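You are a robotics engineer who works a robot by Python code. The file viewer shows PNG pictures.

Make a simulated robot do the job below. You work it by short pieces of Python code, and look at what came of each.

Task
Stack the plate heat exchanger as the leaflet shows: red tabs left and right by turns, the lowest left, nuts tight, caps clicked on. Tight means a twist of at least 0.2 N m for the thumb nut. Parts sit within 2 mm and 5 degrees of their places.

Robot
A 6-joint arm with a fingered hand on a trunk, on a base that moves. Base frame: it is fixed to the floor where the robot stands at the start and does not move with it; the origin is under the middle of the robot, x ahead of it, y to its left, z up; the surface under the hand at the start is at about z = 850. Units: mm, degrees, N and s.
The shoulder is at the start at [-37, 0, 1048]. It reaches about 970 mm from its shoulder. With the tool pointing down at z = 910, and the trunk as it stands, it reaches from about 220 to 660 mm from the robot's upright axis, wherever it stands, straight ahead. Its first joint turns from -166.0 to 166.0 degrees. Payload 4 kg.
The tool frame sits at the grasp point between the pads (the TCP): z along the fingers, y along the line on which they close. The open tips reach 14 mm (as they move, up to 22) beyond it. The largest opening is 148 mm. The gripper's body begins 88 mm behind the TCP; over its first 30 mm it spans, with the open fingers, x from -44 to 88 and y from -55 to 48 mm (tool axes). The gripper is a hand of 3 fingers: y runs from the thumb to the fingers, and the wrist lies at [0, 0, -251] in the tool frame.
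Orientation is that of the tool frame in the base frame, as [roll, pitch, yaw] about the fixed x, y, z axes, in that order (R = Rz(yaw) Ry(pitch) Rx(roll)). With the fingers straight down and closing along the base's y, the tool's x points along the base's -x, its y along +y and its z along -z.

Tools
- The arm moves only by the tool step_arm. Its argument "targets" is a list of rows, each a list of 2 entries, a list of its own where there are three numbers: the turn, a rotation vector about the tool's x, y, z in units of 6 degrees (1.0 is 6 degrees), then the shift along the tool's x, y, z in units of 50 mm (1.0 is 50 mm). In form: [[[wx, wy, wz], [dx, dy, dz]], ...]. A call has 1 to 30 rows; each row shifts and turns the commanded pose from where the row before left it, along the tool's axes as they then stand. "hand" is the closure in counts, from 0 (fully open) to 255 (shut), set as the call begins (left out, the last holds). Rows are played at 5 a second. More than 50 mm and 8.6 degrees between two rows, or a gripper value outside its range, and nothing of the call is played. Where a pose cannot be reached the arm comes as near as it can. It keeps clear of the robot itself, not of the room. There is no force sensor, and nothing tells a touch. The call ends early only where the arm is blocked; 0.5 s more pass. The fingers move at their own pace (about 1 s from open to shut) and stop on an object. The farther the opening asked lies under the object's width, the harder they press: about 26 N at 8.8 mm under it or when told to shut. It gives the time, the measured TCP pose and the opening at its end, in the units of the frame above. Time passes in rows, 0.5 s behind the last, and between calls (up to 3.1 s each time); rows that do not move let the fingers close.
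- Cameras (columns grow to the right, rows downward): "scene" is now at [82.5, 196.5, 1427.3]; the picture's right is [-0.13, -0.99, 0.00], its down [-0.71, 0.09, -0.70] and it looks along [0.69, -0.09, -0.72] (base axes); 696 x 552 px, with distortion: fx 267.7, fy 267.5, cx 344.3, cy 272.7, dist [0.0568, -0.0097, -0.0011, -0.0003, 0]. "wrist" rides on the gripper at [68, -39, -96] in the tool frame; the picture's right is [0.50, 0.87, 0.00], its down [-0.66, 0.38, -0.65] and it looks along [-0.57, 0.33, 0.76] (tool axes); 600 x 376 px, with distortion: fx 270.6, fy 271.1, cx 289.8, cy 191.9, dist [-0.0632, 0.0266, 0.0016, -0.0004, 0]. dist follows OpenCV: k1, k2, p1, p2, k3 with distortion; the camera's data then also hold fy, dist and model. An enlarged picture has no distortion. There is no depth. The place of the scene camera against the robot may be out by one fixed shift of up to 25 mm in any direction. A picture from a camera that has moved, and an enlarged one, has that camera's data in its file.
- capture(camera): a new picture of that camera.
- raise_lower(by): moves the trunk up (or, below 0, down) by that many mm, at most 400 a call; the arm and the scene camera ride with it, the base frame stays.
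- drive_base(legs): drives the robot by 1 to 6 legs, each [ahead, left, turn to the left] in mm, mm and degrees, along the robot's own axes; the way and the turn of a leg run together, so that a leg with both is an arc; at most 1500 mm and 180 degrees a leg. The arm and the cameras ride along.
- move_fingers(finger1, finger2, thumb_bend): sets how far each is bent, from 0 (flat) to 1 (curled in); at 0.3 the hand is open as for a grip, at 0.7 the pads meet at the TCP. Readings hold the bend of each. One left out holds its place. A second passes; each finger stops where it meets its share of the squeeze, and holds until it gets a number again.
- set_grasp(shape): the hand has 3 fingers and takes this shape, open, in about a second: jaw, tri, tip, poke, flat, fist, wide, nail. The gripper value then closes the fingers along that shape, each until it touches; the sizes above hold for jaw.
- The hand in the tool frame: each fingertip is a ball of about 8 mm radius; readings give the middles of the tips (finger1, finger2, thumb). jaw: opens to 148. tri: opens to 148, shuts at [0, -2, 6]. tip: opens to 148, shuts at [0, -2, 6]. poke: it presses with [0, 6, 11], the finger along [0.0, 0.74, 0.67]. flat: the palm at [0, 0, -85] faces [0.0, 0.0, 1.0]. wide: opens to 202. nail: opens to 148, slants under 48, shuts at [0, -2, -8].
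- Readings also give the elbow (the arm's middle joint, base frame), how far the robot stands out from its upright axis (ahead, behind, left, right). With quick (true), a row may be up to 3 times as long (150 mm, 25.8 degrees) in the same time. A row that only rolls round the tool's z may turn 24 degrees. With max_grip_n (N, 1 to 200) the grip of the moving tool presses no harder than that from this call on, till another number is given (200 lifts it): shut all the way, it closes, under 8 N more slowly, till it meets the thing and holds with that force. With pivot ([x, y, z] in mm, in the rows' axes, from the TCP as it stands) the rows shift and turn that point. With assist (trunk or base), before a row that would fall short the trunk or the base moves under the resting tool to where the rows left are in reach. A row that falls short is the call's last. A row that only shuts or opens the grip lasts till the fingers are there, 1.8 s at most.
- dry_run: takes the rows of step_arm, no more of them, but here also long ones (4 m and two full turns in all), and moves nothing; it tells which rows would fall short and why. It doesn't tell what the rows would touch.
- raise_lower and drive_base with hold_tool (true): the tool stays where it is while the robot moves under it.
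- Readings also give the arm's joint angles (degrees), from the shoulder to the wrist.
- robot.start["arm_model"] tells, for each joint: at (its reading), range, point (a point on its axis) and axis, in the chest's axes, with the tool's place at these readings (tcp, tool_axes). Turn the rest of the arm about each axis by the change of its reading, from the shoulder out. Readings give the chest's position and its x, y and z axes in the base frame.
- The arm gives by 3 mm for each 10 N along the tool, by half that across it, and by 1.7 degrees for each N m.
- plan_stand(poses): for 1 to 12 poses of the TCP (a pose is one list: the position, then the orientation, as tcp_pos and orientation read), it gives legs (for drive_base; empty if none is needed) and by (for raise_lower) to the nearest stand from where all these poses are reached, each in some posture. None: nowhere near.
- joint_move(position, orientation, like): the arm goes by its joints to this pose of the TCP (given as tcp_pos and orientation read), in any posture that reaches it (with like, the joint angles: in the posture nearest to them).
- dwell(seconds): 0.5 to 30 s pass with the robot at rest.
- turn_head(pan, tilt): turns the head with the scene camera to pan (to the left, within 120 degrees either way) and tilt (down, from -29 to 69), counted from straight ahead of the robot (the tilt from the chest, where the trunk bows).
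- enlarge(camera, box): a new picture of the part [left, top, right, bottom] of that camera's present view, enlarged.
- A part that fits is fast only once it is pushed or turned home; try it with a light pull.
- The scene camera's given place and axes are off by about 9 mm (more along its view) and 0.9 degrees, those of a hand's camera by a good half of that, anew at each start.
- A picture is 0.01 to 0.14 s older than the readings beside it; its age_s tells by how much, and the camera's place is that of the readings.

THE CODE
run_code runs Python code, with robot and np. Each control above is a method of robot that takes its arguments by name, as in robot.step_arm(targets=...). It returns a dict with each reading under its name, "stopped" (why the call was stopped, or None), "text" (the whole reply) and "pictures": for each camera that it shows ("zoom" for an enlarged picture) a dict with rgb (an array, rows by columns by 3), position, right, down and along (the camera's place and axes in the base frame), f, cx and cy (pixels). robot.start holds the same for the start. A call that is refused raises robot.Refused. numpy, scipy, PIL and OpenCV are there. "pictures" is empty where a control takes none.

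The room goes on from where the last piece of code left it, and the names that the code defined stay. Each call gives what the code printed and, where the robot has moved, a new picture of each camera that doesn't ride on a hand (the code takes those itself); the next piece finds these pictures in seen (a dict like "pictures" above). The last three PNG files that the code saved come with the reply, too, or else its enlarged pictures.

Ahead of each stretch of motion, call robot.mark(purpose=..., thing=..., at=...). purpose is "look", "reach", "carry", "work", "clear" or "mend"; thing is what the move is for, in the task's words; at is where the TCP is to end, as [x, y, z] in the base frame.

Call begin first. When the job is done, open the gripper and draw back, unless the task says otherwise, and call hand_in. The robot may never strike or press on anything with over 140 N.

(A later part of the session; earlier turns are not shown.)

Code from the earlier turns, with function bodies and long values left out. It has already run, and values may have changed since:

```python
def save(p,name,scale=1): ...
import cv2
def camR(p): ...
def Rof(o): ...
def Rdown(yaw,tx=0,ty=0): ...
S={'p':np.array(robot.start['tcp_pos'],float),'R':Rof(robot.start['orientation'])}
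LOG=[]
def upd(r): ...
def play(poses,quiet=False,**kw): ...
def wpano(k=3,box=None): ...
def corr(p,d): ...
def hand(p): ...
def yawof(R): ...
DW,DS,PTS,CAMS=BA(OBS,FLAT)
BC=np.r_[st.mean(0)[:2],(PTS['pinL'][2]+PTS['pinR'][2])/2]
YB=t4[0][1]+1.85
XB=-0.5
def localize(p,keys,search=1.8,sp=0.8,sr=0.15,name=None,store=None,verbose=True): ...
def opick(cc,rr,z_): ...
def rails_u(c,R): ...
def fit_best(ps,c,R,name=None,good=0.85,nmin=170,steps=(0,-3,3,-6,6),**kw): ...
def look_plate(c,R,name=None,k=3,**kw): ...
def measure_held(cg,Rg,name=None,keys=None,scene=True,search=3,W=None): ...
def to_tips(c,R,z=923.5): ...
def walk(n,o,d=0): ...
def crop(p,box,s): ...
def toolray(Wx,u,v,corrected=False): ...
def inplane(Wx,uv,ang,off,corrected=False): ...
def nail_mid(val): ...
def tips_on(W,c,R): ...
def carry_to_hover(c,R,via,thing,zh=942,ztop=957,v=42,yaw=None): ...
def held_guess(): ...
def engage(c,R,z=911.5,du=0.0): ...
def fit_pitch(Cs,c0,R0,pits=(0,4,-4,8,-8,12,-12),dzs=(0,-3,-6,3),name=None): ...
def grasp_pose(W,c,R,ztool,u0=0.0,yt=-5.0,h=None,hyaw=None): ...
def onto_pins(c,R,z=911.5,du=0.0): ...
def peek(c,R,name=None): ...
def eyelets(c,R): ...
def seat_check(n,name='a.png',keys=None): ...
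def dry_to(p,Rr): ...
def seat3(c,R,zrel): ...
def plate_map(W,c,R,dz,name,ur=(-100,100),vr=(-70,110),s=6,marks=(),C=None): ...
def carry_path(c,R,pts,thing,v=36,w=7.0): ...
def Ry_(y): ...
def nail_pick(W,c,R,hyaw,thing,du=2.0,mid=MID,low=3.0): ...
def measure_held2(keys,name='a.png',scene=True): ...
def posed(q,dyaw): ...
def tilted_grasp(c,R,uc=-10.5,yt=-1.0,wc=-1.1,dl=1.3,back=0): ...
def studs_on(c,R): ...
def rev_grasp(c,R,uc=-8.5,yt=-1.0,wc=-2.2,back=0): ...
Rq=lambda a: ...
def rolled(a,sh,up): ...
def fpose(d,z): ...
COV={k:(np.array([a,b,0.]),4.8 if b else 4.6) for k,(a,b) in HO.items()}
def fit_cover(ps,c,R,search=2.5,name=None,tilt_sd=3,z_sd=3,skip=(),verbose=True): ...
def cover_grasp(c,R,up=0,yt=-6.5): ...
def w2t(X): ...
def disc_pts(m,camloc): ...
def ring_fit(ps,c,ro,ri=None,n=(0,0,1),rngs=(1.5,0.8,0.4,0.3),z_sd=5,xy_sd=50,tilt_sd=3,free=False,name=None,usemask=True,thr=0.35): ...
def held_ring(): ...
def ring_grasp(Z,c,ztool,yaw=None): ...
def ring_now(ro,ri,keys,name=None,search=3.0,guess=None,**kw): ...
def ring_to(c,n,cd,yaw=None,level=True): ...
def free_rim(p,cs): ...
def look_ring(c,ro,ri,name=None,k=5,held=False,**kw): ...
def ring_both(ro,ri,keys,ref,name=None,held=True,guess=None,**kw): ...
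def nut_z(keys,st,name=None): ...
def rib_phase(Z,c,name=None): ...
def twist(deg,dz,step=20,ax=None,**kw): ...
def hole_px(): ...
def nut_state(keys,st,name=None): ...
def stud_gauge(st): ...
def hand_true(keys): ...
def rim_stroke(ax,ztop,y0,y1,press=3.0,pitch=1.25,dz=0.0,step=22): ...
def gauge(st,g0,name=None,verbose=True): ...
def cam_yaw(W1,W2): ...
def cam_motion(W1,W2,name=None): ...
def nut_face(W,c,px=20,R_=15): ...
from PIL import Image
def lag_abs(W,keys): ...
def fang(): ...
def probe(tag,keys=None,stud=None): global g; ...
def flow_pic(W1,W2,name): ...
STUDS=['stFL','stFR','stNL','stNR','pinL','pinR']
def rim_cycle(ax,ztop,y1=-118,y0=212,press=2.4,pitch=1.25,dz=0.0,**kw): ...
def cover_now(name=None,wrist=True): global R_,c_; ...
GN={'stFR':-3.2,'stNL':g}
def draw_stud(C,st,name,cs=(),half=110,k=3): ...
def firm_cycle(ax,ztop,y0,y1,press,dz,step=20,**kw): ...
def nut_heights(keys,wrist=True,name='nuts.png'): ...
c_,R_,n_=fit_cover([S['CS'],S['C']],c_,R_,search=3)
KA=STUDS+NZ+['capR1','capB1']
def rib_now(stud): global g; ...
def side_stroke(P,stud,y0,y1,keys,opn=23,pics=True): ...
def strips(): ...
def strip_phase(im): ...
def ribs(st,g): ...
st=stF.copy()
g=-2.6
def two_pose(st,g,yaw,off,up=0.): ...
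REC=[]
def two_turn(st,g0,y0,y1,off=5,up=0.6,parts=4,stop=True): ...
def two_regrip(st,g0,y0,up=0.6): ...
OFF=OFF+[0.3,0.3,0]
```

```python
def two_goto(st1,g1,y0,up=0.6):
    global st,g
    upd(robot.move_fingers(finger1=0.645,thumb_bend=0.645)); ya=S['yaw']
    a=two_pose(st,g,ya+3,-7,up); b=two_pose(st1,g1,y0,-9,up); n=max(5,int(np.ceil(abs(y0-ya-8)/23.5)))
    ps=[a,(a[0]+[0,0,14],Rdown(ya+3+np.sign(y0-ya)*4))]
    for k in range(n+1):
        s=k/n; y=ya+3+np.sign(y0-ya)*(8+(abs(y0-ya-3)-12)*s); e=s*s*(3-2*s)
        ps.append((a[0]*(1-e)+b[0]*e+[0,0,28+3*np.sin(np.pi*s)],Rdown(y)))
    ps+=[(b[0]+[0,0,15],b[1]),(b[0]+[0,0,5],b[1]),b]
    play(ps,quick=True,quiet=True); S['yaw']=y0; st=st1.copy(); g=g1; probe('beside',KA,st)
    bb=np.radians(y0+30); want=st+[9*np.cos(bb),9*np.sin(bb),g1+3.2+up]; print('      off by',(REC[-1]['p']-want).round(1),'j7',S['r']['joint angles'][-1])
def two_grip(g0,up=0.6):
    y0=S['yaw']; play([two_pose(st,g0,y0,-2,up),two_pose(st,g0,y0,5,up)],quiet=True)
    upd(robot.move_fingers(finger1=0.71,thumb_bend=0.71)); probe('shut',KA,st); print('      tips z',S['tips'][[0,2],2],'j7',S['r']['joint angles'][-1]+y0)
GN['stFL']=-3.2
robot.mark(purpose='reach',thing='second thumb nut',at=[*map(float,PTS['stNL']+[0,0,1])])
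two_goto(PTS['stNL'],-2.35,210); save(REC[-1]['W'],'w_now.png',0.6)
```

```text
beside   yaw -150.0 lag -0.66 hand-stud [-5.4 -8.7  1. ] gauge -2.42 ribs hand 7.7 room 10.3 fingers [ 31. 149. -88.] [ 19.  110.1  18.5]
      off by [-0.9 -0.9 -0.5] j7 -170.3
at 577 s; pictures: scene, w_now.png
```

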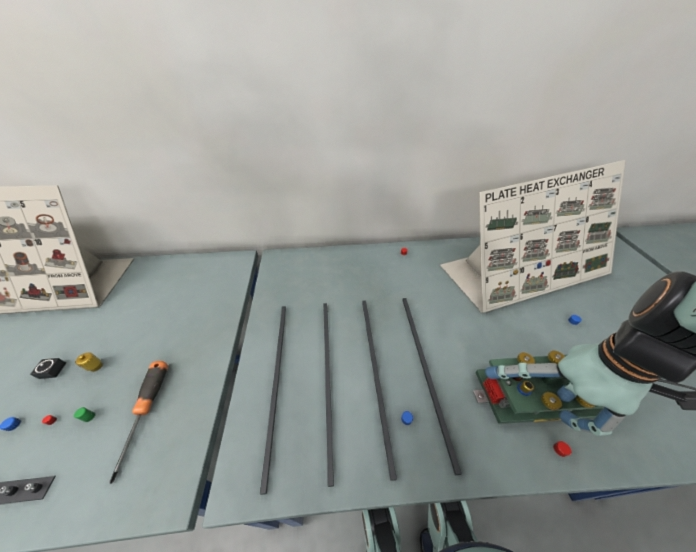

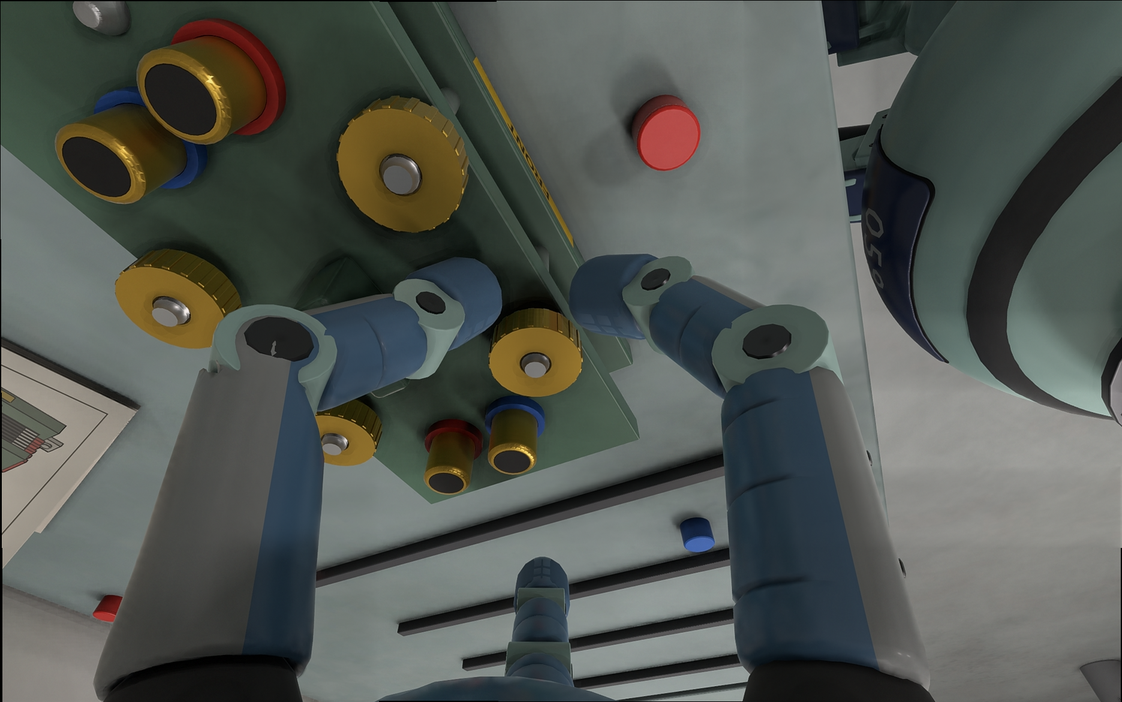

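```python
OFF=OFF+[-0.4,-0.4,-0.4]
robot.mark(purpose='work',thing='second thumb nut',at=[*map(float,st+[0,0,1])])
two_grip(-2.4); two_turn(st,-2.4,210,106,parts=2,stop=False) if False else None
def two_sweep(g0,y0,y1,off=5,up=0.6,tail=13):
    """one flowing stroke; the last few degrees apart, to read whether the nut still follows"""
    n=int(np.ceil((y0-y1-tail)/12)); play([two_pose(st,g0,y,off,up) for y in np.linspace(y0,y1+tail,n+1)[1:]],quick=True,quiet=True); probe('turn',KA,st); h0=S['rib'][0]
    play([two_pose(st,g0,y,off,up) for y in(y1+tail/2,y1)],quiet=True); S['yaw']=y1; probe('turn',KA,st); sl=(S['rib'][0]-h0+3)%18-3
    print('      of the last %d deg the nut followed %.1f; tips z %s'%(tail,tail-sl,S['tips'][[0,2],2])); return tail-sl
f=two_sweep(-2.4,210,106)
if f>6:
    two_regrip(st,g,210); f=two_sweep(-2.8,210,106)
save(S['Z'],'a.png',1.3)
```

```text
shut     yaw -150.0 lag -0.75 hand-stud [2.2 1.1 3. ] gauge -2.55 ribs hand 7.2 room 10.2 fingers [ 32. 149. -92.] [ 19.9 110.1  17.4]
      tips z [ 8.6 10.5] j7 43.19999999999999
turn     yaw 119.0 lag -0.56 hand-stud [ 1.2 -1.6  1.9] gauge -2.63 ribs hand 5.4 room 7.2 fingers [ 32. 149. -90.] [ 16.4 110.1  14.8]
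turn     yaw 106.0 lag -0.20 hand-stud [ 0.5 -1.6  1.5] gauge -2.65 ribs hand 5.4 room 12.8 fingers [ 28. 149. -90.] [ 16.  110.1  14.8]
      of the last 13 deg the nut followed 13.0; tips z [8.1 8.8]
shut     yaw -150.0 lag -0.63 hand-stud [2.7 0.5 3.3] gauge -2.91 ribs hand 8.5 room 12.5 fingers [ 35. 149. -91.] [ 20.8 110.1  16.8]
      tips z [ 9.8 10. ] j7 43.69999999999999
turn     yaw 119.0 lag -0.76 hand-stud [ 2.5 -1.9  3.3] gauge -2.81 ribs hand 7.1 room 9.2 fingers [ 26. 149. -92.] [ 17.6 110.1  16.3]
turn     yaw 106.0 lag -0.59 hand-stud [ 2.2 -2.5  3. ] gauge -2.88 ribs hand 7.4 room 14.2 fingers [ 26. 149. -92.] [ 17.6 110.1  16.3]
      of the last 13 deg the nut followed 12.7; tips z [ 9.6 10.2]
at 590 s; pictures: scene, a.png
```

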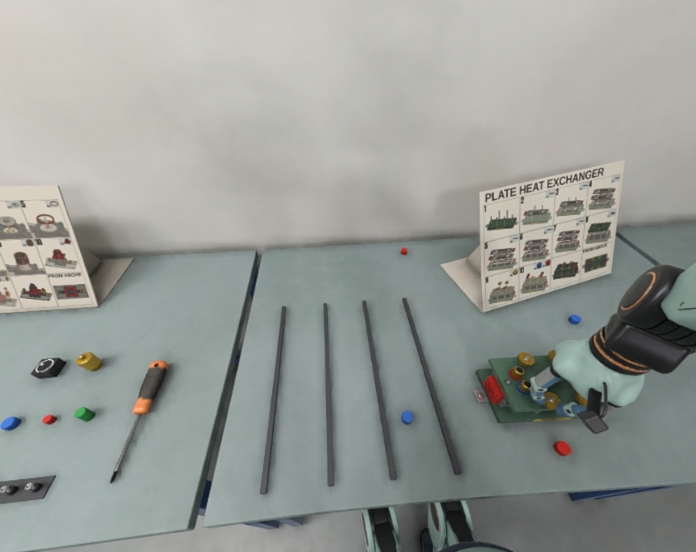

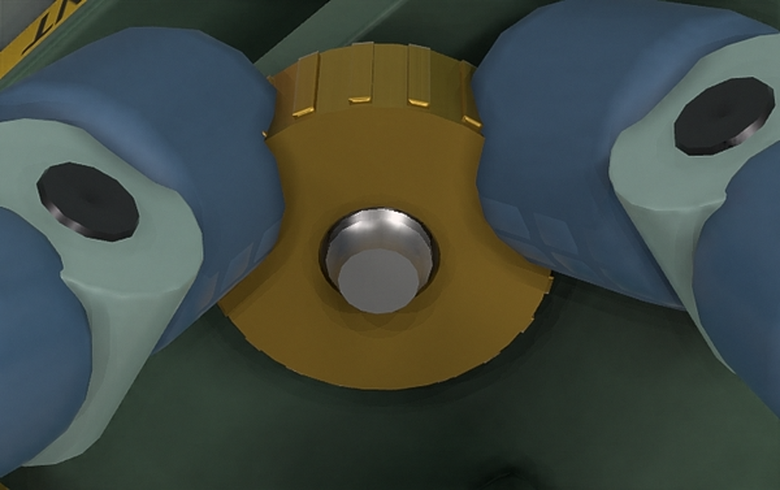

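```python
two_regrip(st,-3.05,210); two_turn(st,-3.1,210,106,stop=False)
Image.fromarray(cv2.resize(np.vstack([a['strip'] for a in REC[-5:]]),None,fx=2,fy=3)).save('strips.png'); save(S['Z'],'a.png',1.3)
```

```text
shut     yaw -150.0 lag -0.83 hand-stud [2.6 0.7 3.3] gauge -2.97 ribs hand 10.1 room 13.5 fingers [ 34. 149. -90.] [ 19.9 110.1  16.9]
      tips z [ 8.5 10.5] j7 43.69999999999999
turn     yaw -176.0 lag -0.27 hand-stud [4.8 0.1 2.9] gauge -2.92 ribs hand 16.2 room 12.8 fingers [ 18. 149. -90.] [ 22.8 110.1  16.9]
      slip mod 18: 6.1  yaw err -0.4  j7 43.5 tips z [10.3 10.5]
turn     yaw 158.0 lag -0.24 hand-stud [ 4.2 -0.5  2.1] gauge -2.98 ribs hand 16.0 room 3.2 fingers [ 22. 149. -91.] [ 18.6 110.1  15.5]
      slip mod 18: -0.2  yaw err -0.5  j7 43.4 tips z [9.2 9.9]
turn     yaw 132.0 lag 0.29 hand-stud [ 3.9 -1.5  3.7] gauge -3.34 ribs hand 1.7 room 16.8 fingers [ 22. 149. -91.] [ 18.6 110.1  15.5]
      slip mod 18: 3.7  yaw err -0.7  j7 43.3 tips z [9.2 9.9]
turn     yaw 106.0 lag 0.06 hand-stud [ 2.4 -3.7  1.6] gauge -3.36 ribs hand 0.7 room 8.5 fingers [ 22. 149. -91.] [ 18.6 110.1  15.5]
      slip mod 18: -1.0  yaw err -0.3  j7 42.4 tips z [9.2 9.9]
at 598 s; pictures: scene, strips.png, a.png
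```

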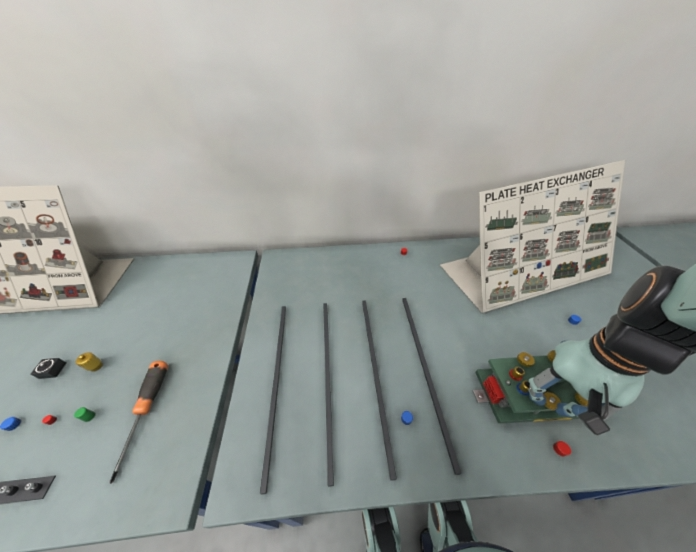

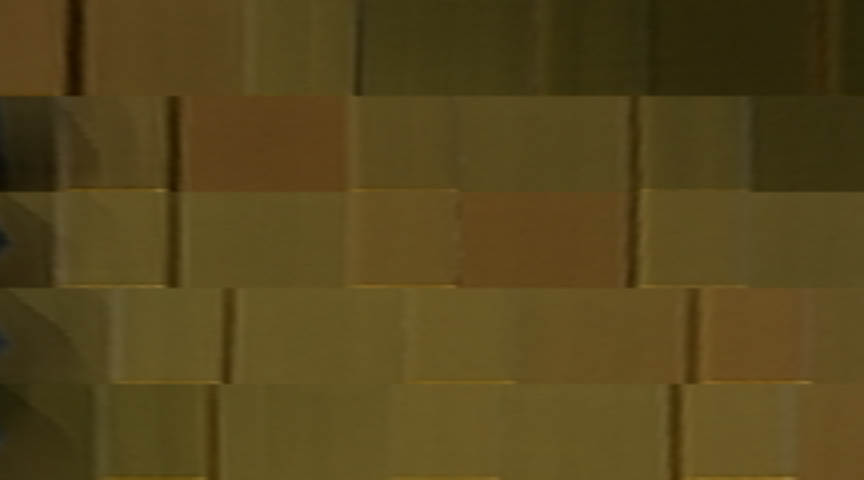

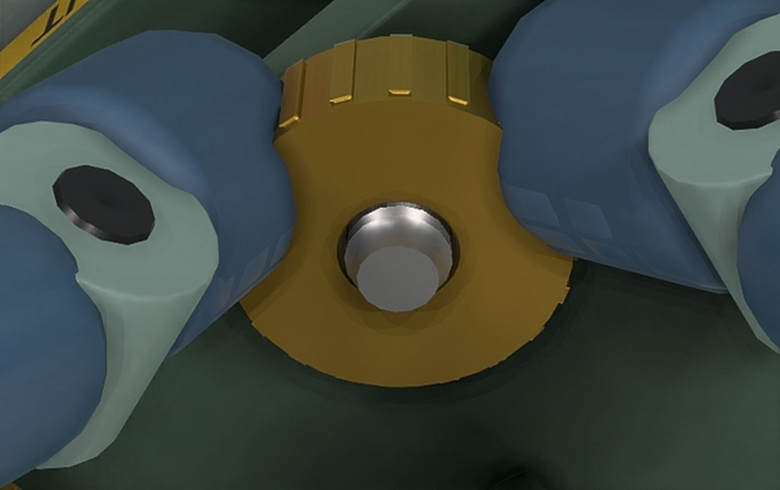

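```python
S['C']=localize(corr(REC[-1]['W'],DW),STUDS+['capR1','capB1'],search=3.5,sp=2,sr=0.5); cover_now('sc.png'); save(REC[-1]['W'],'w_now.png',0.7)
nut_heights(['stFR','stFL','stNR'])
```

```text
loc [-0.87  0.44  0.84 -0.06  0.13 -0.2 ] {'stFL': 0.6, 'stFR': 0.5, 'stNL': 0.6, 'stNR': 0.2, 'pinL': 1.3, 'pinR': 15.7, 'capR1': 0.6, 'capB1': 0.5}
  loc [0.69 0.14 0.42 0.01 0.02 0.07] {'stFL': 0.3, 'stFR': 9.5, 'stNL': 0.3, 'stNR': 17.7, 'pinL': 0.5, 'pinR': 13.0}
  cover [407.91 115.83 911.77] [-0.09  0.14 87.04] {'nLF0': 0.2, 'nLN0': 0.2, 'nRF1': 0.1, 'nRN1': 0.0}
stFR ['scene -3.34 (10/32, stud 0.3)', 'wrist -3.58 (94/128, stud 0.3)']
stFL ['scene -3.19 (96/141, stud 0.9)', 'wrist -3.18 (88/100, stud 1.0)']
stNR ['scene -3.70 (13/23, stud 0.5)', 'wrist -2.79 (87/103, stud 0.9)']
at 598 s; pictures: sc.png, w_now.png, nuts.png
```

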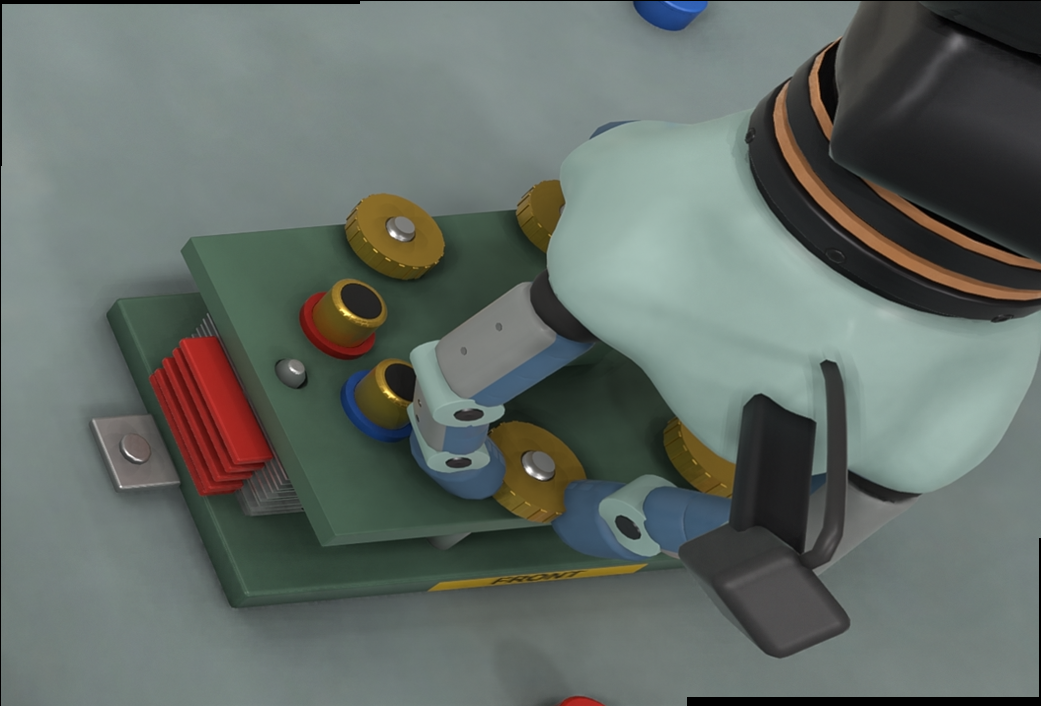

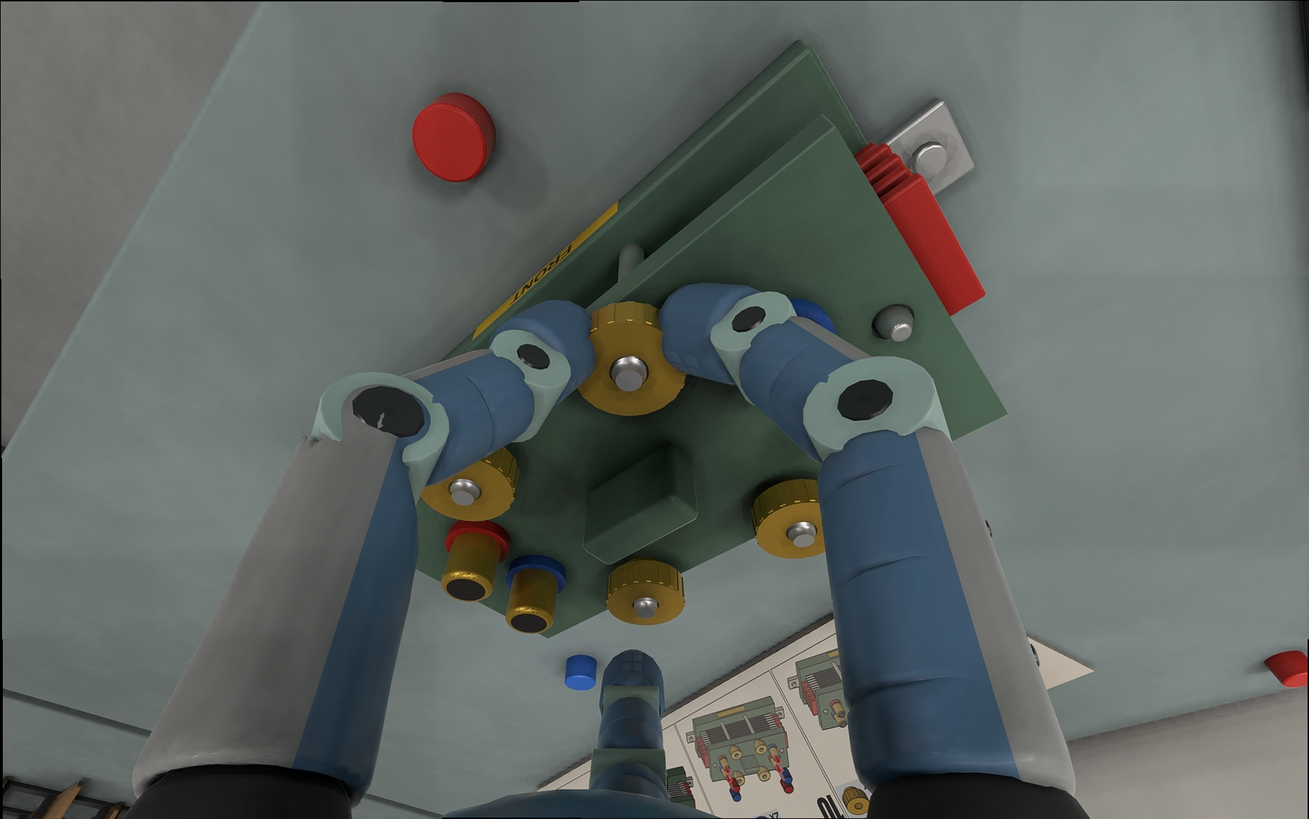

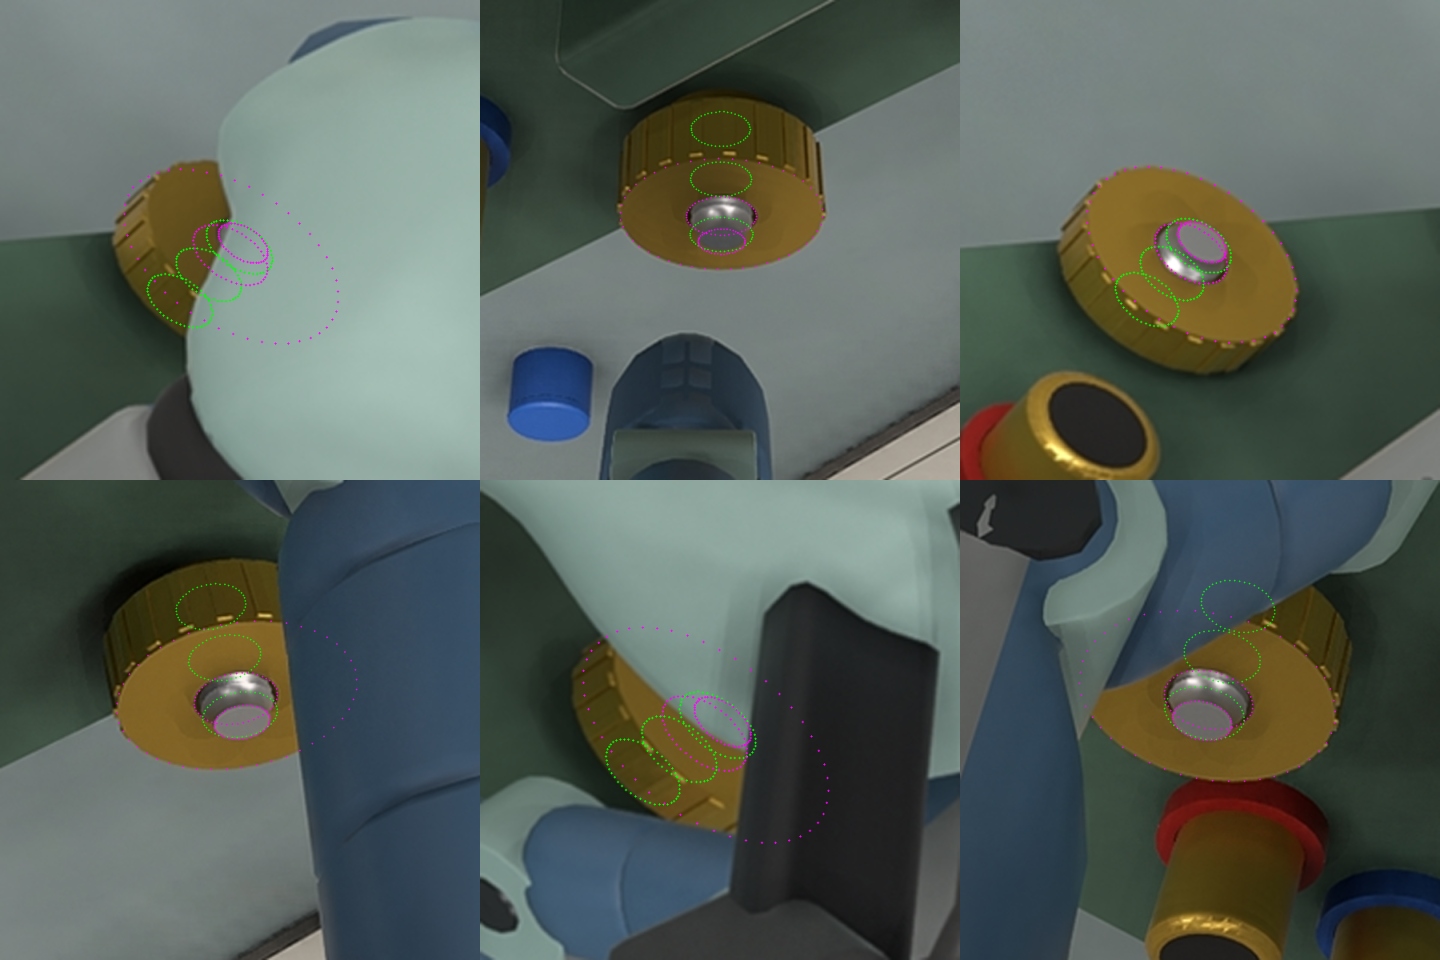

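```python
E=[a for a in REC if abs(yawof(a['W']['cmd'][1])-106)<0.5]; print(len(E))
for a in E: print(round(a['g'],2),round(yawof(hand(a['W'])[1]),2),round(yawof(a['W']['tcp'][1]),2),a['p']-st)
cam_motion(E[0]['W'],E[1]['W']); cam_motion(E[0]['W'],E[2]['W']); cam_motion(E[1]['W'],E[2]['W'])
for L in LOG[-30:]:
    if L['time_s']>576: print(L['time_s'],round(yawof(L['cR']),1),round((yawof(Rof(L['orientation']))-yawof(L['cR'])+180)%360-180,2),L['joint angles'],(np.array(L['tcp_pos'])-L['cp']).round(1),L['fingertips'][0],L['fingertips'][2])
```

```text
3
-2.65 105.4 105.5 [ 0.52 -1.6   1.5 ]
-2.88 105.38 105.4 [ 2.2  -2.48  2.99]
-3.36 105.78 105.7 [ 2.39 -3.7   1.63]
  hand turned [-0.27 -0.03 -0.36] shifted [ 1.72 -0.82  1.59] n 109 median res 0.25
  hand turned [-0.25 -0.08  0.18] shifted [ 1.82 -2.23  0.17] n 110 median res 0.2
  hand turned [ 0.02 -0.04  0.54] shifted [ 0.09 -1.39 -1.36] n 121 median res 0.26
577.2 -150.0 -0.7 [42.7, -6.5, 0.0, 138.7, 11.2, 40.6, -170.3] [ 1.4 -0.7 -4.5] [16.3, 9.8, 6.0] [0.7, -18.5, 6.2]
578.1 -150.0 -0.7 [39.8, -7.1, 0.0, 139.0, 10.5, 40.4, -166.8] [ 1.   0.2 -2.5] [18.2, 9.8, 6.6] [-0.6, -20.3, 7.0]
579.0 -150.0 -0.7 [39.9, -7.3, 0.0, 138.7, 10.4, 40.6, -166.8] [ 0.7 -2.7 -2.9] [16.9, 10.5, 8.6] [-0.5, -17.4, 10.5]
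581.2 119.0 -0.8 [40.3, -6.7, 0.0, 138.4, 10.0, 40.6, -75.8] [-1.7  1.1 -2.3] [14.0, 8.6, 8.5] [-0.1, -14.8, 8.8]
582.0 106.0 -0.5 [40.5, -6.4, 0.0, 138.1, 10.2, 41.0, -63.4] [-1.3  1.7 -2.8] [14.1, 7.6, 8.1] [-0.1, -14.8, 8.8]
583.3 106.0 -0.6 [40.5, -6.3, 0.0, 138.0, 10.3, 40.9, -63.4] [-0.5  0.8 -1.6] [17.2, 9.6, 5.9] [-0.2, -20.7, 6.4]
585.4 -150.0 -0.5 [39.6, -6.8, 0.0, 138.6, 10.1, 40.7, -166.5] [ 1.3 -0.5 -4.4] [18.1, 11.6, 6.9] [-0.5, -19.2, 5.9]
586.3 -150.0 -0.6 [39.7, -7.1, 0.0, 138.4, 9.9, 40.9, -166.3] [ 2.1 -2.  -1.8] [17.1, 11.9, 9.8] [-0.4, -16.8, 10.0]
588.6 119.0 -0.6 [40.3, -6.5, 0.0, 137.9, 10.0, 40.8, -75.9] [ 0.7 -0.6 -0.7] [15.8, 7.7, 9.6] [-0.7, -16.3, 10.2]
589.7 106.0 -0.6 [40.3, -6.4, 0.0, 137.8, 9.9, 41.1, -63.0] [ 0.8 -0.  -0.7] [15.8, 7.7, 9.6] [-0.7, -16.3, 10.2]
591.0 106.0 -0.6 [40.3, -6.2, 0.0, 138.0, 10.2, 40.6, -63.1] [ 1.1  0.3 -3.1] [16.0, 9.4, 5.9] [0.3, -21.5, 6.6]
593.1 -150.0 -0.8 [39.6, -6.9, 0.0, 138.7, 10.3, 40.5, -166.4] [ 0.7 -1.1 -3.5] [18.4, 9.8, 6.8] [0.5, -19.3, 6.7]
594.0 -150.0 -0.7 [39.8, -7.1, 0.0, 138.5, 10.1, 40.7, -166.3] [ 1.6 -2.4 -0.4] [16.5, 11.1, 8.5] [0.0, -16.9, 10.5]
595.2 -176.0 -0.4 [39.6, -6.8, 0.0, 138.2, 10.0, 40.8, -140.5] [ 2.4 -1.6 -2.3] [21.7, 7.1, 10.3] [0.0, -16.9, 10.5]
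596.1 158.0 -0.5 [39.7, -6.6, 0.0, 138.1, 10.1, 40.6, -114.6] [ 0.3  0.3 -1.2] [17.3, 6.9, 9.2] [-0.3, -15.5, 9.9]
597.1 132.0 -0.7 [40.0, -6.4, 0.0, 137.9, 9.9, 40.7, -88.7] [ 0.7  0.9 -3.1] [17.3, 6.9, 9.2] [-0.3, -15.5, 9.9]
598.0 106.0 -0.3 [40.5, -6.2, 0.0, 137.9, 10.0, 40.8, -63.6] [ 0.7 -1.  -2.5] [17.3, 6.9, 9.2] [-0.3, -15.5, 9.9]
at 598 s; pictures: none, as the robot has not moved
```

```python
print(BC)
robot.mark(purpose='work',thing='second thumb nut',at=[*map(float,st+[0,0,0.5])])
WA=REC[-1]['W']; upd(robot.move_fingers(finger1=0.62,thumb_bend=0.62)); WB=wpano(3); cam_motion(WA,WB); print(S['r']['orientation'],S['r']['joint angles'],S['tips'].tolist()); g=gauge(st,g)
two_regrip(st,-3.4,210); two_turn(st,-3.45,210,106,stop=False)
Image.fromarray(cv2.resize(np.vstack([a['strip'] for a in REC[-5:]]),None,fx=2,fy=3)).save('strips.png'); save(S['Z'],'a.png',1.3)
```

```text
[407.54 116.43 917.24]
  hand turned [ 0.05 -0.02 -0.42] shifted [ 0.94  1.13 -0.98] n 118 median res 0.2
[-180.0, 0.1, 105.5] [40.3, -6.1, 0.0, 137.9, 10.2, 40.6, -63.3] [[20.0, 10.7, 6.4], [-94.8, 56.0, -10.8], [0.4, -22.6, 6.1]]
  gauge -3.30 (29/42, stud 0.9) stud in tool [ 3.7 -2.5  0.3] yaw cmd 106.0 cam 105.47 ribs in hand 2.1 in room 8.7 tips [[20.0, 10.7, 6.4], [-94.8, 56.0, -10.8], [0.4, -22.6, 6.1]]
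shut     yaw -150.0 lag -0.83 hand-stud [3.3 1.  1. ] gauge -3.38 ribs hand 5.3 room 9.2 fingers [ 37. 149. -92.] [ 18.  110.1  14.3]
      tips z [9.2 9.4] j7 43.599999999999994
turn     yaw -176.0 lag -0.55 hand-stud [7.  1.6 1.3] gauge -3.23 ribs hand 12.5 room 8.8 fingers [ 40. 149. -92.] [ 18.3 110.1  14.3]
      slip mod 18: 7.2  yaw err -0.5  j7 44.3 tips z [7.7 9.4]
turn     yaw 158.0 lag -0.10 hand-stud [10.4 -2.1  1.5] gauge -3.38 ribs hand 0.9 room 8.4 fingers [ 45. 149. -91.] [ 18.  110.1  13.7]
      slip mod 18: 6.4  yaw err -0.4  j7 44.0 tips z [8.2 7.6]
turn     yaw 132.0 lag -1.34 hand-stud [ 7.3 -3.   2. ] gauge -3.24 ribs hand 11.3 room 8.8 fingers [ 41. 149. -90.] [ 18.2 110.1  14.3]
      slip mod 18: 10.4  yaw err -0.6  j7 43.3 tips z [7.6 8.9]
turn     yaw 106.0 lag -0.45 hand-stud [ 3.  -4.   2.1] gauge -3.50 ribs hand 1.4 room 8.8 fingers [ 45. 149. -89.] [ 16.2 110.1  15.9]
      slip mod 18: 8.1  yaw err -0.6  j7 42.6 tips z [7.7 9.1]
at 608 s; pictures: scene, strips.png, a.png
```

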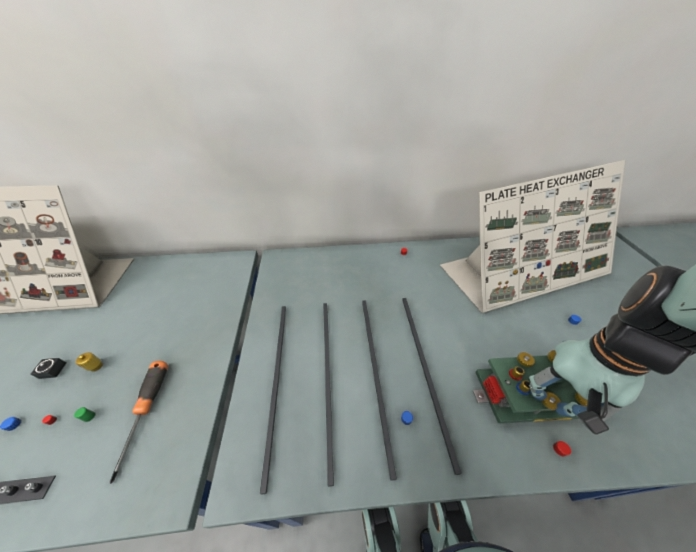

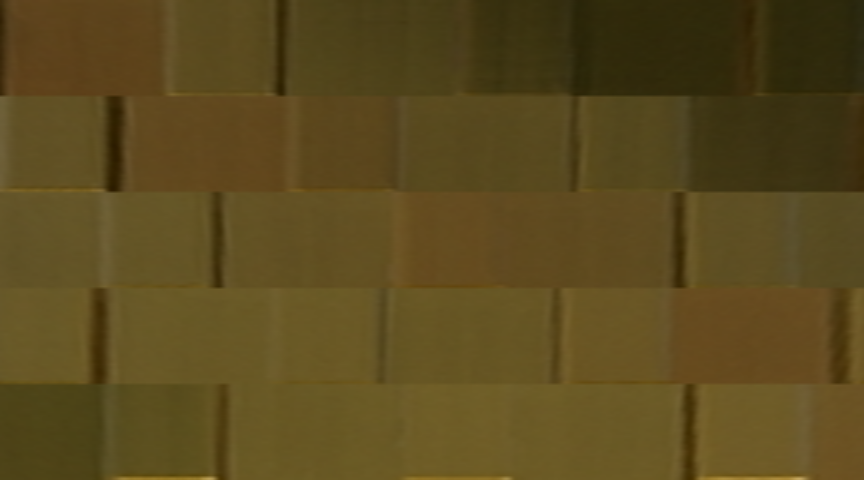

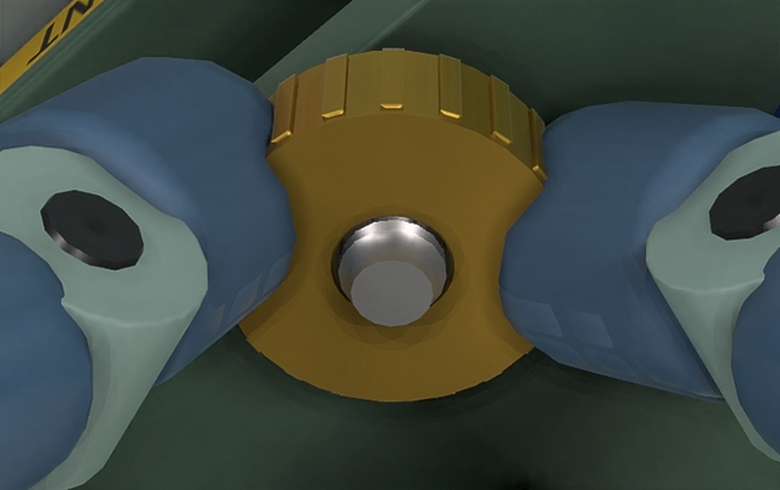

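```python
GN['stNL']=-3.35
def two_grip(g0,up=0.6,off=3.8):
    y0=S['yaw']; play([two_pose(st,g0,y0,-2,up),two_pose(st,g0,y0,off,up)],quiet=True)
    upd(robot.move_fingers(finger1=0.71,thumb_bend=0.71)); probe('shut',KA,st); print('      tips z',S['tips'][[0,2],2])
def two_regrip(st,g0,y0,up=0.6,off=3.8):
    upd(robot.move_fingers(finger1=0.645,thumb_bend=0.645)); ya=S['yaw']; n=int(np.ceil(abs(y0-ya)/24))
    ps=[two_pose(st,g0,ya+3,-7,up)]+[two_pose(st,g0,y,-9,up) for y in np.linspace(ya+3,y0,n+1)[1:]]+[two_pose(st,g0,y0,-2,up),two_pose(st,g0,y0,off,up)]
    play(ps,quick=True,quiet=True); S['yaw']=y0
    upd(robot.move_fingers(finger1=0.71,thumb_bend=0.71)); probe('shut',KA,st); print('      tips z',S['tips'][[0,2],2])
robot.mark(purpose='reach',thing='fourth thumb nut',at=[*map(float,PTS['stNR']+[0,0,1])])
g=-3.35; two_goto(PTS['stNR'],-2.8,184); save(REC[-1]['W'],'w_now.png',0.6)
```

```text
beside   yaw -176.0 lag -1.06 hand-stud [-8.5 -4.7  2.1] gauge -2.76 ribs hand 14.0 room 8.1 fingers [ 30. 149. -91.] [ 18.6 110.1  19.2]
      off by [-1.1  0.3  1.1] j7 -152.5
at 612 s; pictures: scene, w_now.png
```

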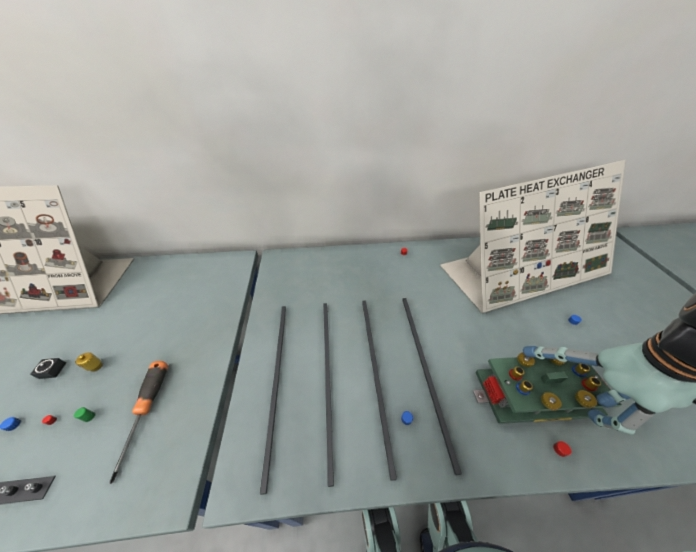

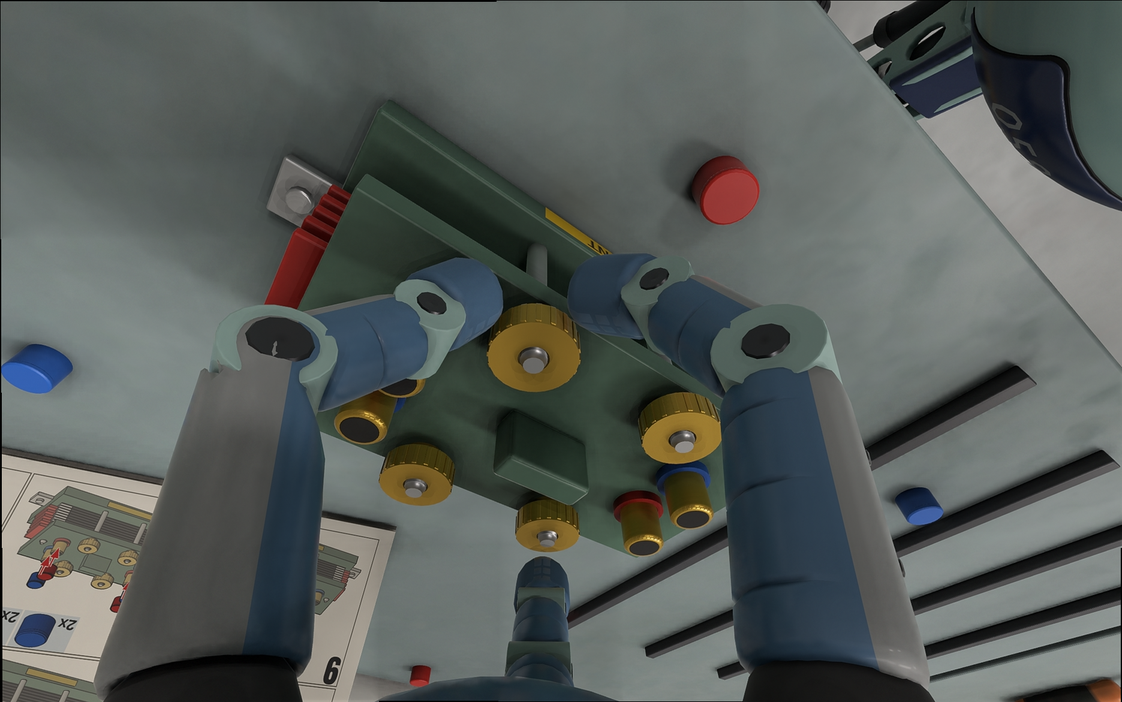

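```python
OFF=OFF+[-0.5,0.1,0.6]
robot.mark(purpose='work',thing='fourth thumb nut',at=[*map(float,st+[0,0,0.7])])
two_grip(-2.8); two_turn(st,-2.85,184,76,off=3.8,stop=True)
Image.fromarray(cv2.resize(np.vstack([a['strip'] for a in REC[-5:]]),None,fx=2,fy=3)).save('strips.png'); save(S['Z'],'a.png',1.3)
```

```text
shut     yaw -176.0 lag -1.02 hand-stud [ 3.4 -2.2  2.7] gauge -2.60 ribs hand 15.3 room 11.9 fingers [ 34. 149. -88.] [ 21.9 110.1  15.4]
      tips z [9.9 7.6]
turn     yaw 157.0 lag -0.56 hand-stud [ 3.4 -4.8  8.8] gauge -2.77 ribs hand 2.6 room 8.8 fingers [ 32. 149. -92.] [ 21.8 110.1   7. ]
      slip mod 18: 5.3  yaw err -0.4  j7 34.2 tips z [10.8  7.2]
turn     yaw 130.0 lag -0.25 hand-stud [-0.  -6.6  8.9] gauge -2.83 ribs hand 1.9 room 17.6 fingers [ 32. 149. -92.] [ 21.8 110.1   7. ]
      slip mod 18: -0.7  yaw err -0.5  j7 34.5 tips z [10.8  7.2]
turn     yaw 103.0 lag -0.34 hand-stud [-3.2 -5.4  8.9] gauge -2.91 ribs hand 16.6 room 5.9 fingers [ 35. 149. -92.] [ 22.6 110.1   7. ]
      slip mod 18: -3.3  yaw err -0.5  j7 34.0 tips z [11.5  7.2]
turn     yaw 76.0 lag -0.08 hand-stud [-4.2 -1.9 10.2] gauge -3.28 ribs hand 13.0 room 11.8 fingers [ 37. 149. -92.] [ 21.5 110.1   7. ]
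      slip mod 18: -3.6  yaw err -0.3  j7 33.0 tips z [10.9  7.2]
at 618 s; pictures: scene, strips.png, a.png
```

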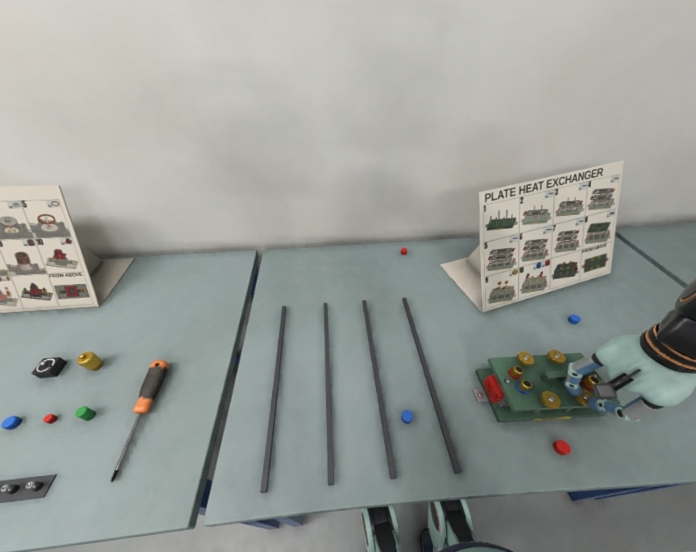

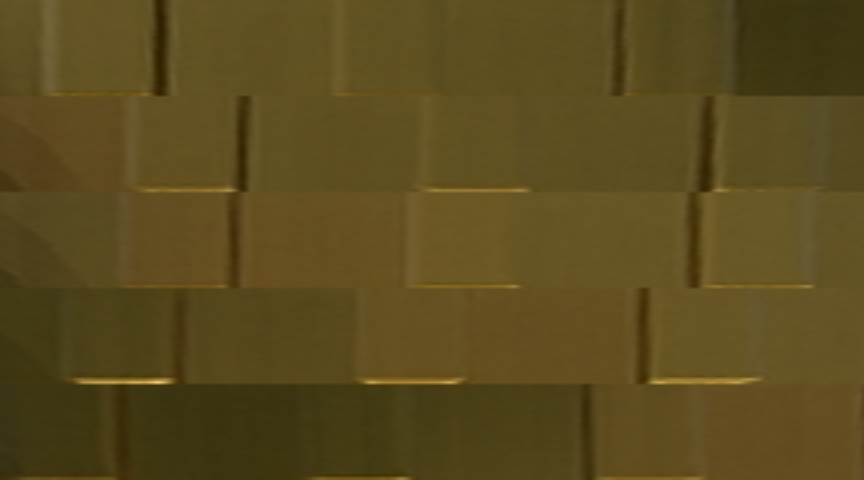

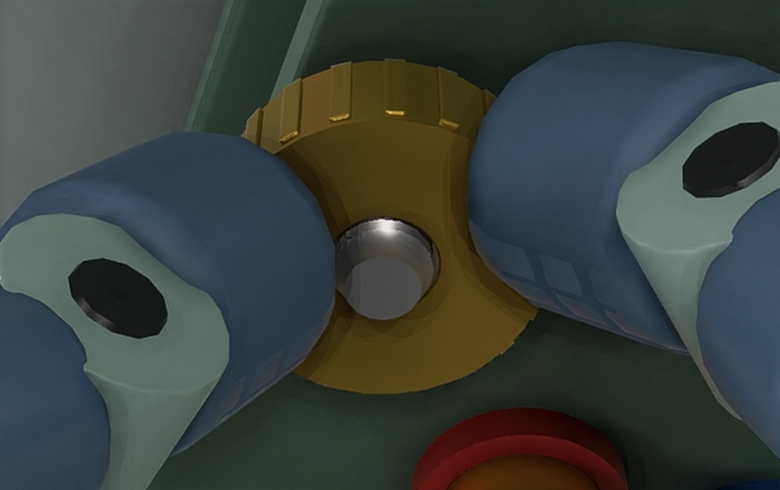

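```python
def two_back(g0,y0,up=0.0):
    upd(robot.move_fingers(finger1=0.645,thumb_bend=0.645)); ya=S['yaw']; n=int(np.ceil(abs(y0-ya)/24))
    play([two_pose(st,g0,ya+3,-7,up+1)]+[two_pose(st,g0,y,-9,up) for y in np.linspace(ya+3,y0,n+1)[1:]],quick=True,quiet=True); S['yaw']=y0; return beside(g0,up)
def beside(g0,up):
    y0=S['yaw']; W=wpano(3); C0=corr(W,DW); C=localize(C0,KA,search=3.5,sp=1.5,sr=0.3,verbose=False); hp,hR=hand(W); D=camR(C)@camR(C0).T; S['C']=C; S['W']=W
    p=C['position']+D@(hp+hR@[XB,YB,0]-C0['position']); bb=np.radians(y0+30); e=p-(st+[9*np.cos(bb),9*np.sin(bb),g0+3.2+up]); print('      off by',e.round(1),'OFF',OFF.round(1),'read-cmd',(hp-S['p']).round(1)); return e
S['C']=localize(corr(REC[-5]['W'],DW),STUDS+['capR1','capB1'],search=3.5,sp=2,sr=0.5); c_,R_,n_=fit_cover([S['C']],c_,R_,search=3,z_sd=0.3,tilt_sd=0.3)
for k,nm in(('nLF','nzLF'),('nLN','nzLN'),('nRF','nzRF'),('nRN','nzRN')): PTS[nm]=c_+R_@COV[k][0]
robot.mark(purpose='work',thing='fourth thumb nut',at=[*map(float,st+[0,0,0.])])
e=two_back(-3.2,184); g=gauge(st,-3.2)
```

```text
loc [-1.95  0.24 -0.79  0.06  0.01  0.06] {'stFL': 0.2, 'stFR': 0.0, 'stNL': 19.0, 'stNR': 0.2, 'pinL': 12.1, 'pinR': 3.6, 'capR1': 0.0, 'capB1': 0.1}
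  cover [408.65 117.03 911.75] [-0.06  0.15 86.82] {'nLF0': 0.1, 'nLN0': 0.1}
      off by [-0.6  0.2  0.4] OFF [ 1.8 -0.4 -3. ] read-cmd [ 0.4  0.9 -2.5]
  gauge -3.19 (32/51, stud 1.1) stud in tool [-8.4  4.6  0.5] yaw cmd -176.0 cam -176.76 ribs in hand 15.6 in room 10.8 tips [[16.8, 10.1, 6.1], [-94.8, 56.0, -10.8], [-0.1, -18.7, 5.2]]
at 621 s; pictures: scene, 6009_zoom.png, 6010_zoom.png, 6012_zoom.png
```

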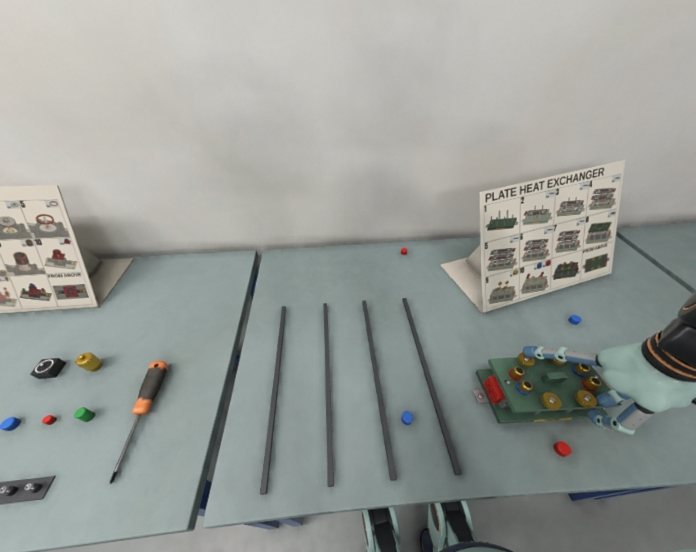

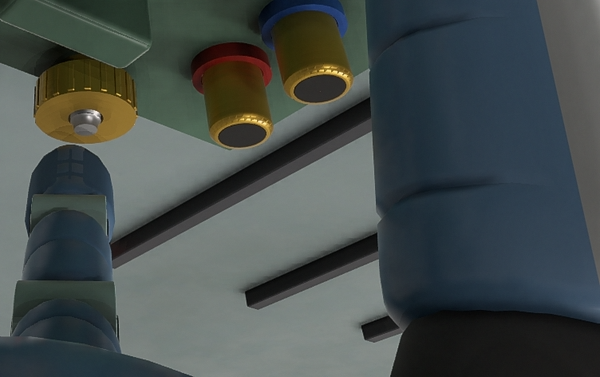

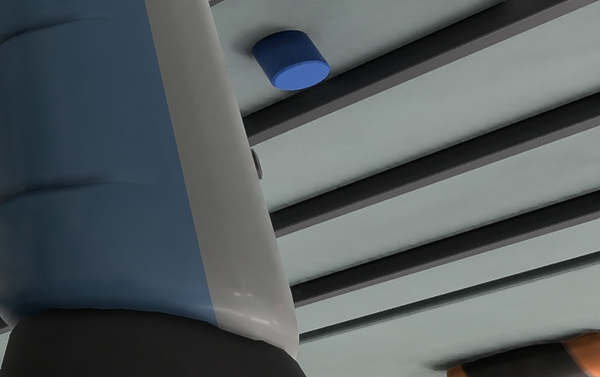

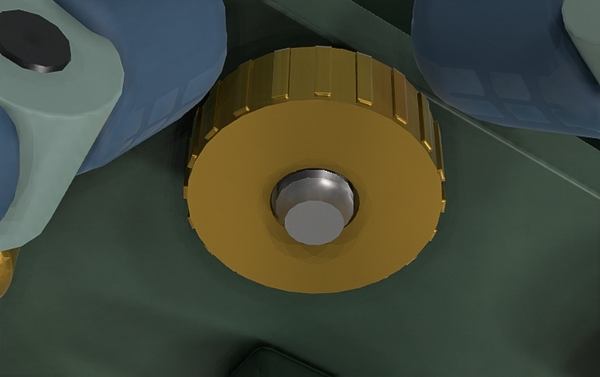

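```python
OFF=OFF+[-0.5,0.2,0.4]
def two_pose(st,g,yaw,off,up=0.):
    b=np.radians(yaw+30); R=Rdown(yaw); side=0.8 if off>0 else 0
    return st+[-off*np.cos(b)+side*np.sin(b),-off*np.sin(b)-side*np.cos(b),g+3.2+up]-R@[XB,YB,0]-OFF,R
def two_grip(g0,up=0.0,off=4.2):
    y0=S['yaw']; play([two_pose(st,g0,y0,-2,up),two_pose(st,g0,y0,off,up)],quiet=True)
    upd(robot.move_fingers(finger1=0.71,thumb_bend=0.695)); probe('shut',KA,st); print('      tips z',S['tips'][[0,2],2])
two_grip(-3.2); two_turn(st,-3.25,184,76,off=4.2,up=0.0,stop=True)
Image.fromarray(cv2.resize(np.vstack([a['strip'] for a in REC[-5:]]),None,fx=2,fy=3)).save('strips.png'); save(S['Z'],'a.png',1.3)
```

```text
shut     yaw -176.0 lag -0.91 hand-stud [2.3 0.4 0.5] gauge -3.12 ribs hand 13.5 room 8.6 fingers [ 30. 149. -89.] [ 15.6 110.1  14.4]
      tips z [9.3 6.9]
turn     yaw 157.0 lag -0.52 hand-stud [ 3.4 -2.4 -0.4] gauge -3.25 ribs hand 12.9 room 17.7 fingers [ 33. 149. -90.] [ 17.9 110.1  13.6]
      slip mod 18: -0.6  yaw err -0.7  j7 34.3 tips z [7.9 7.2]
turn     yaw 130.0 lag -0.66 hand-stud [ 1.9 -2.  -0.9] gauge -3.22 ribs hand 16.2 room 11.6 fingers [ 32. 149. -89.] [ 16.8 110.1  14.5]
      slip mod 18: 3.3  yaw err -0.7  j7 33.9 tips z [6.3 6.7]
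turn     yaw 103.0 lag -0.22 hand-stud [ 0.6 -4.2 -0.9] gauge -3.44 ribs hand 11.3 room 17.2 fingers [ 22. 149. -88.] [ 17.9 110.1  13.2]
      slip mod 18: 13.1  yaw err -0.2  j7 32.7 tips z [4.4 5.7]
turn     yaw 76.0 lag -0.18 hand-stud [-2.2 -0.6 -1.2] gauge -3.38 ribs hand 2.5 room 16.9 fingers [  7. 149. -93.] [ 17.5 110.1  10.9]
      slip mod 18: 9.2  yaw err -0.5  j7 32.8 tips z [2.5 9.3]
at 628 s; pictures: scene, strips.png, a.png
```

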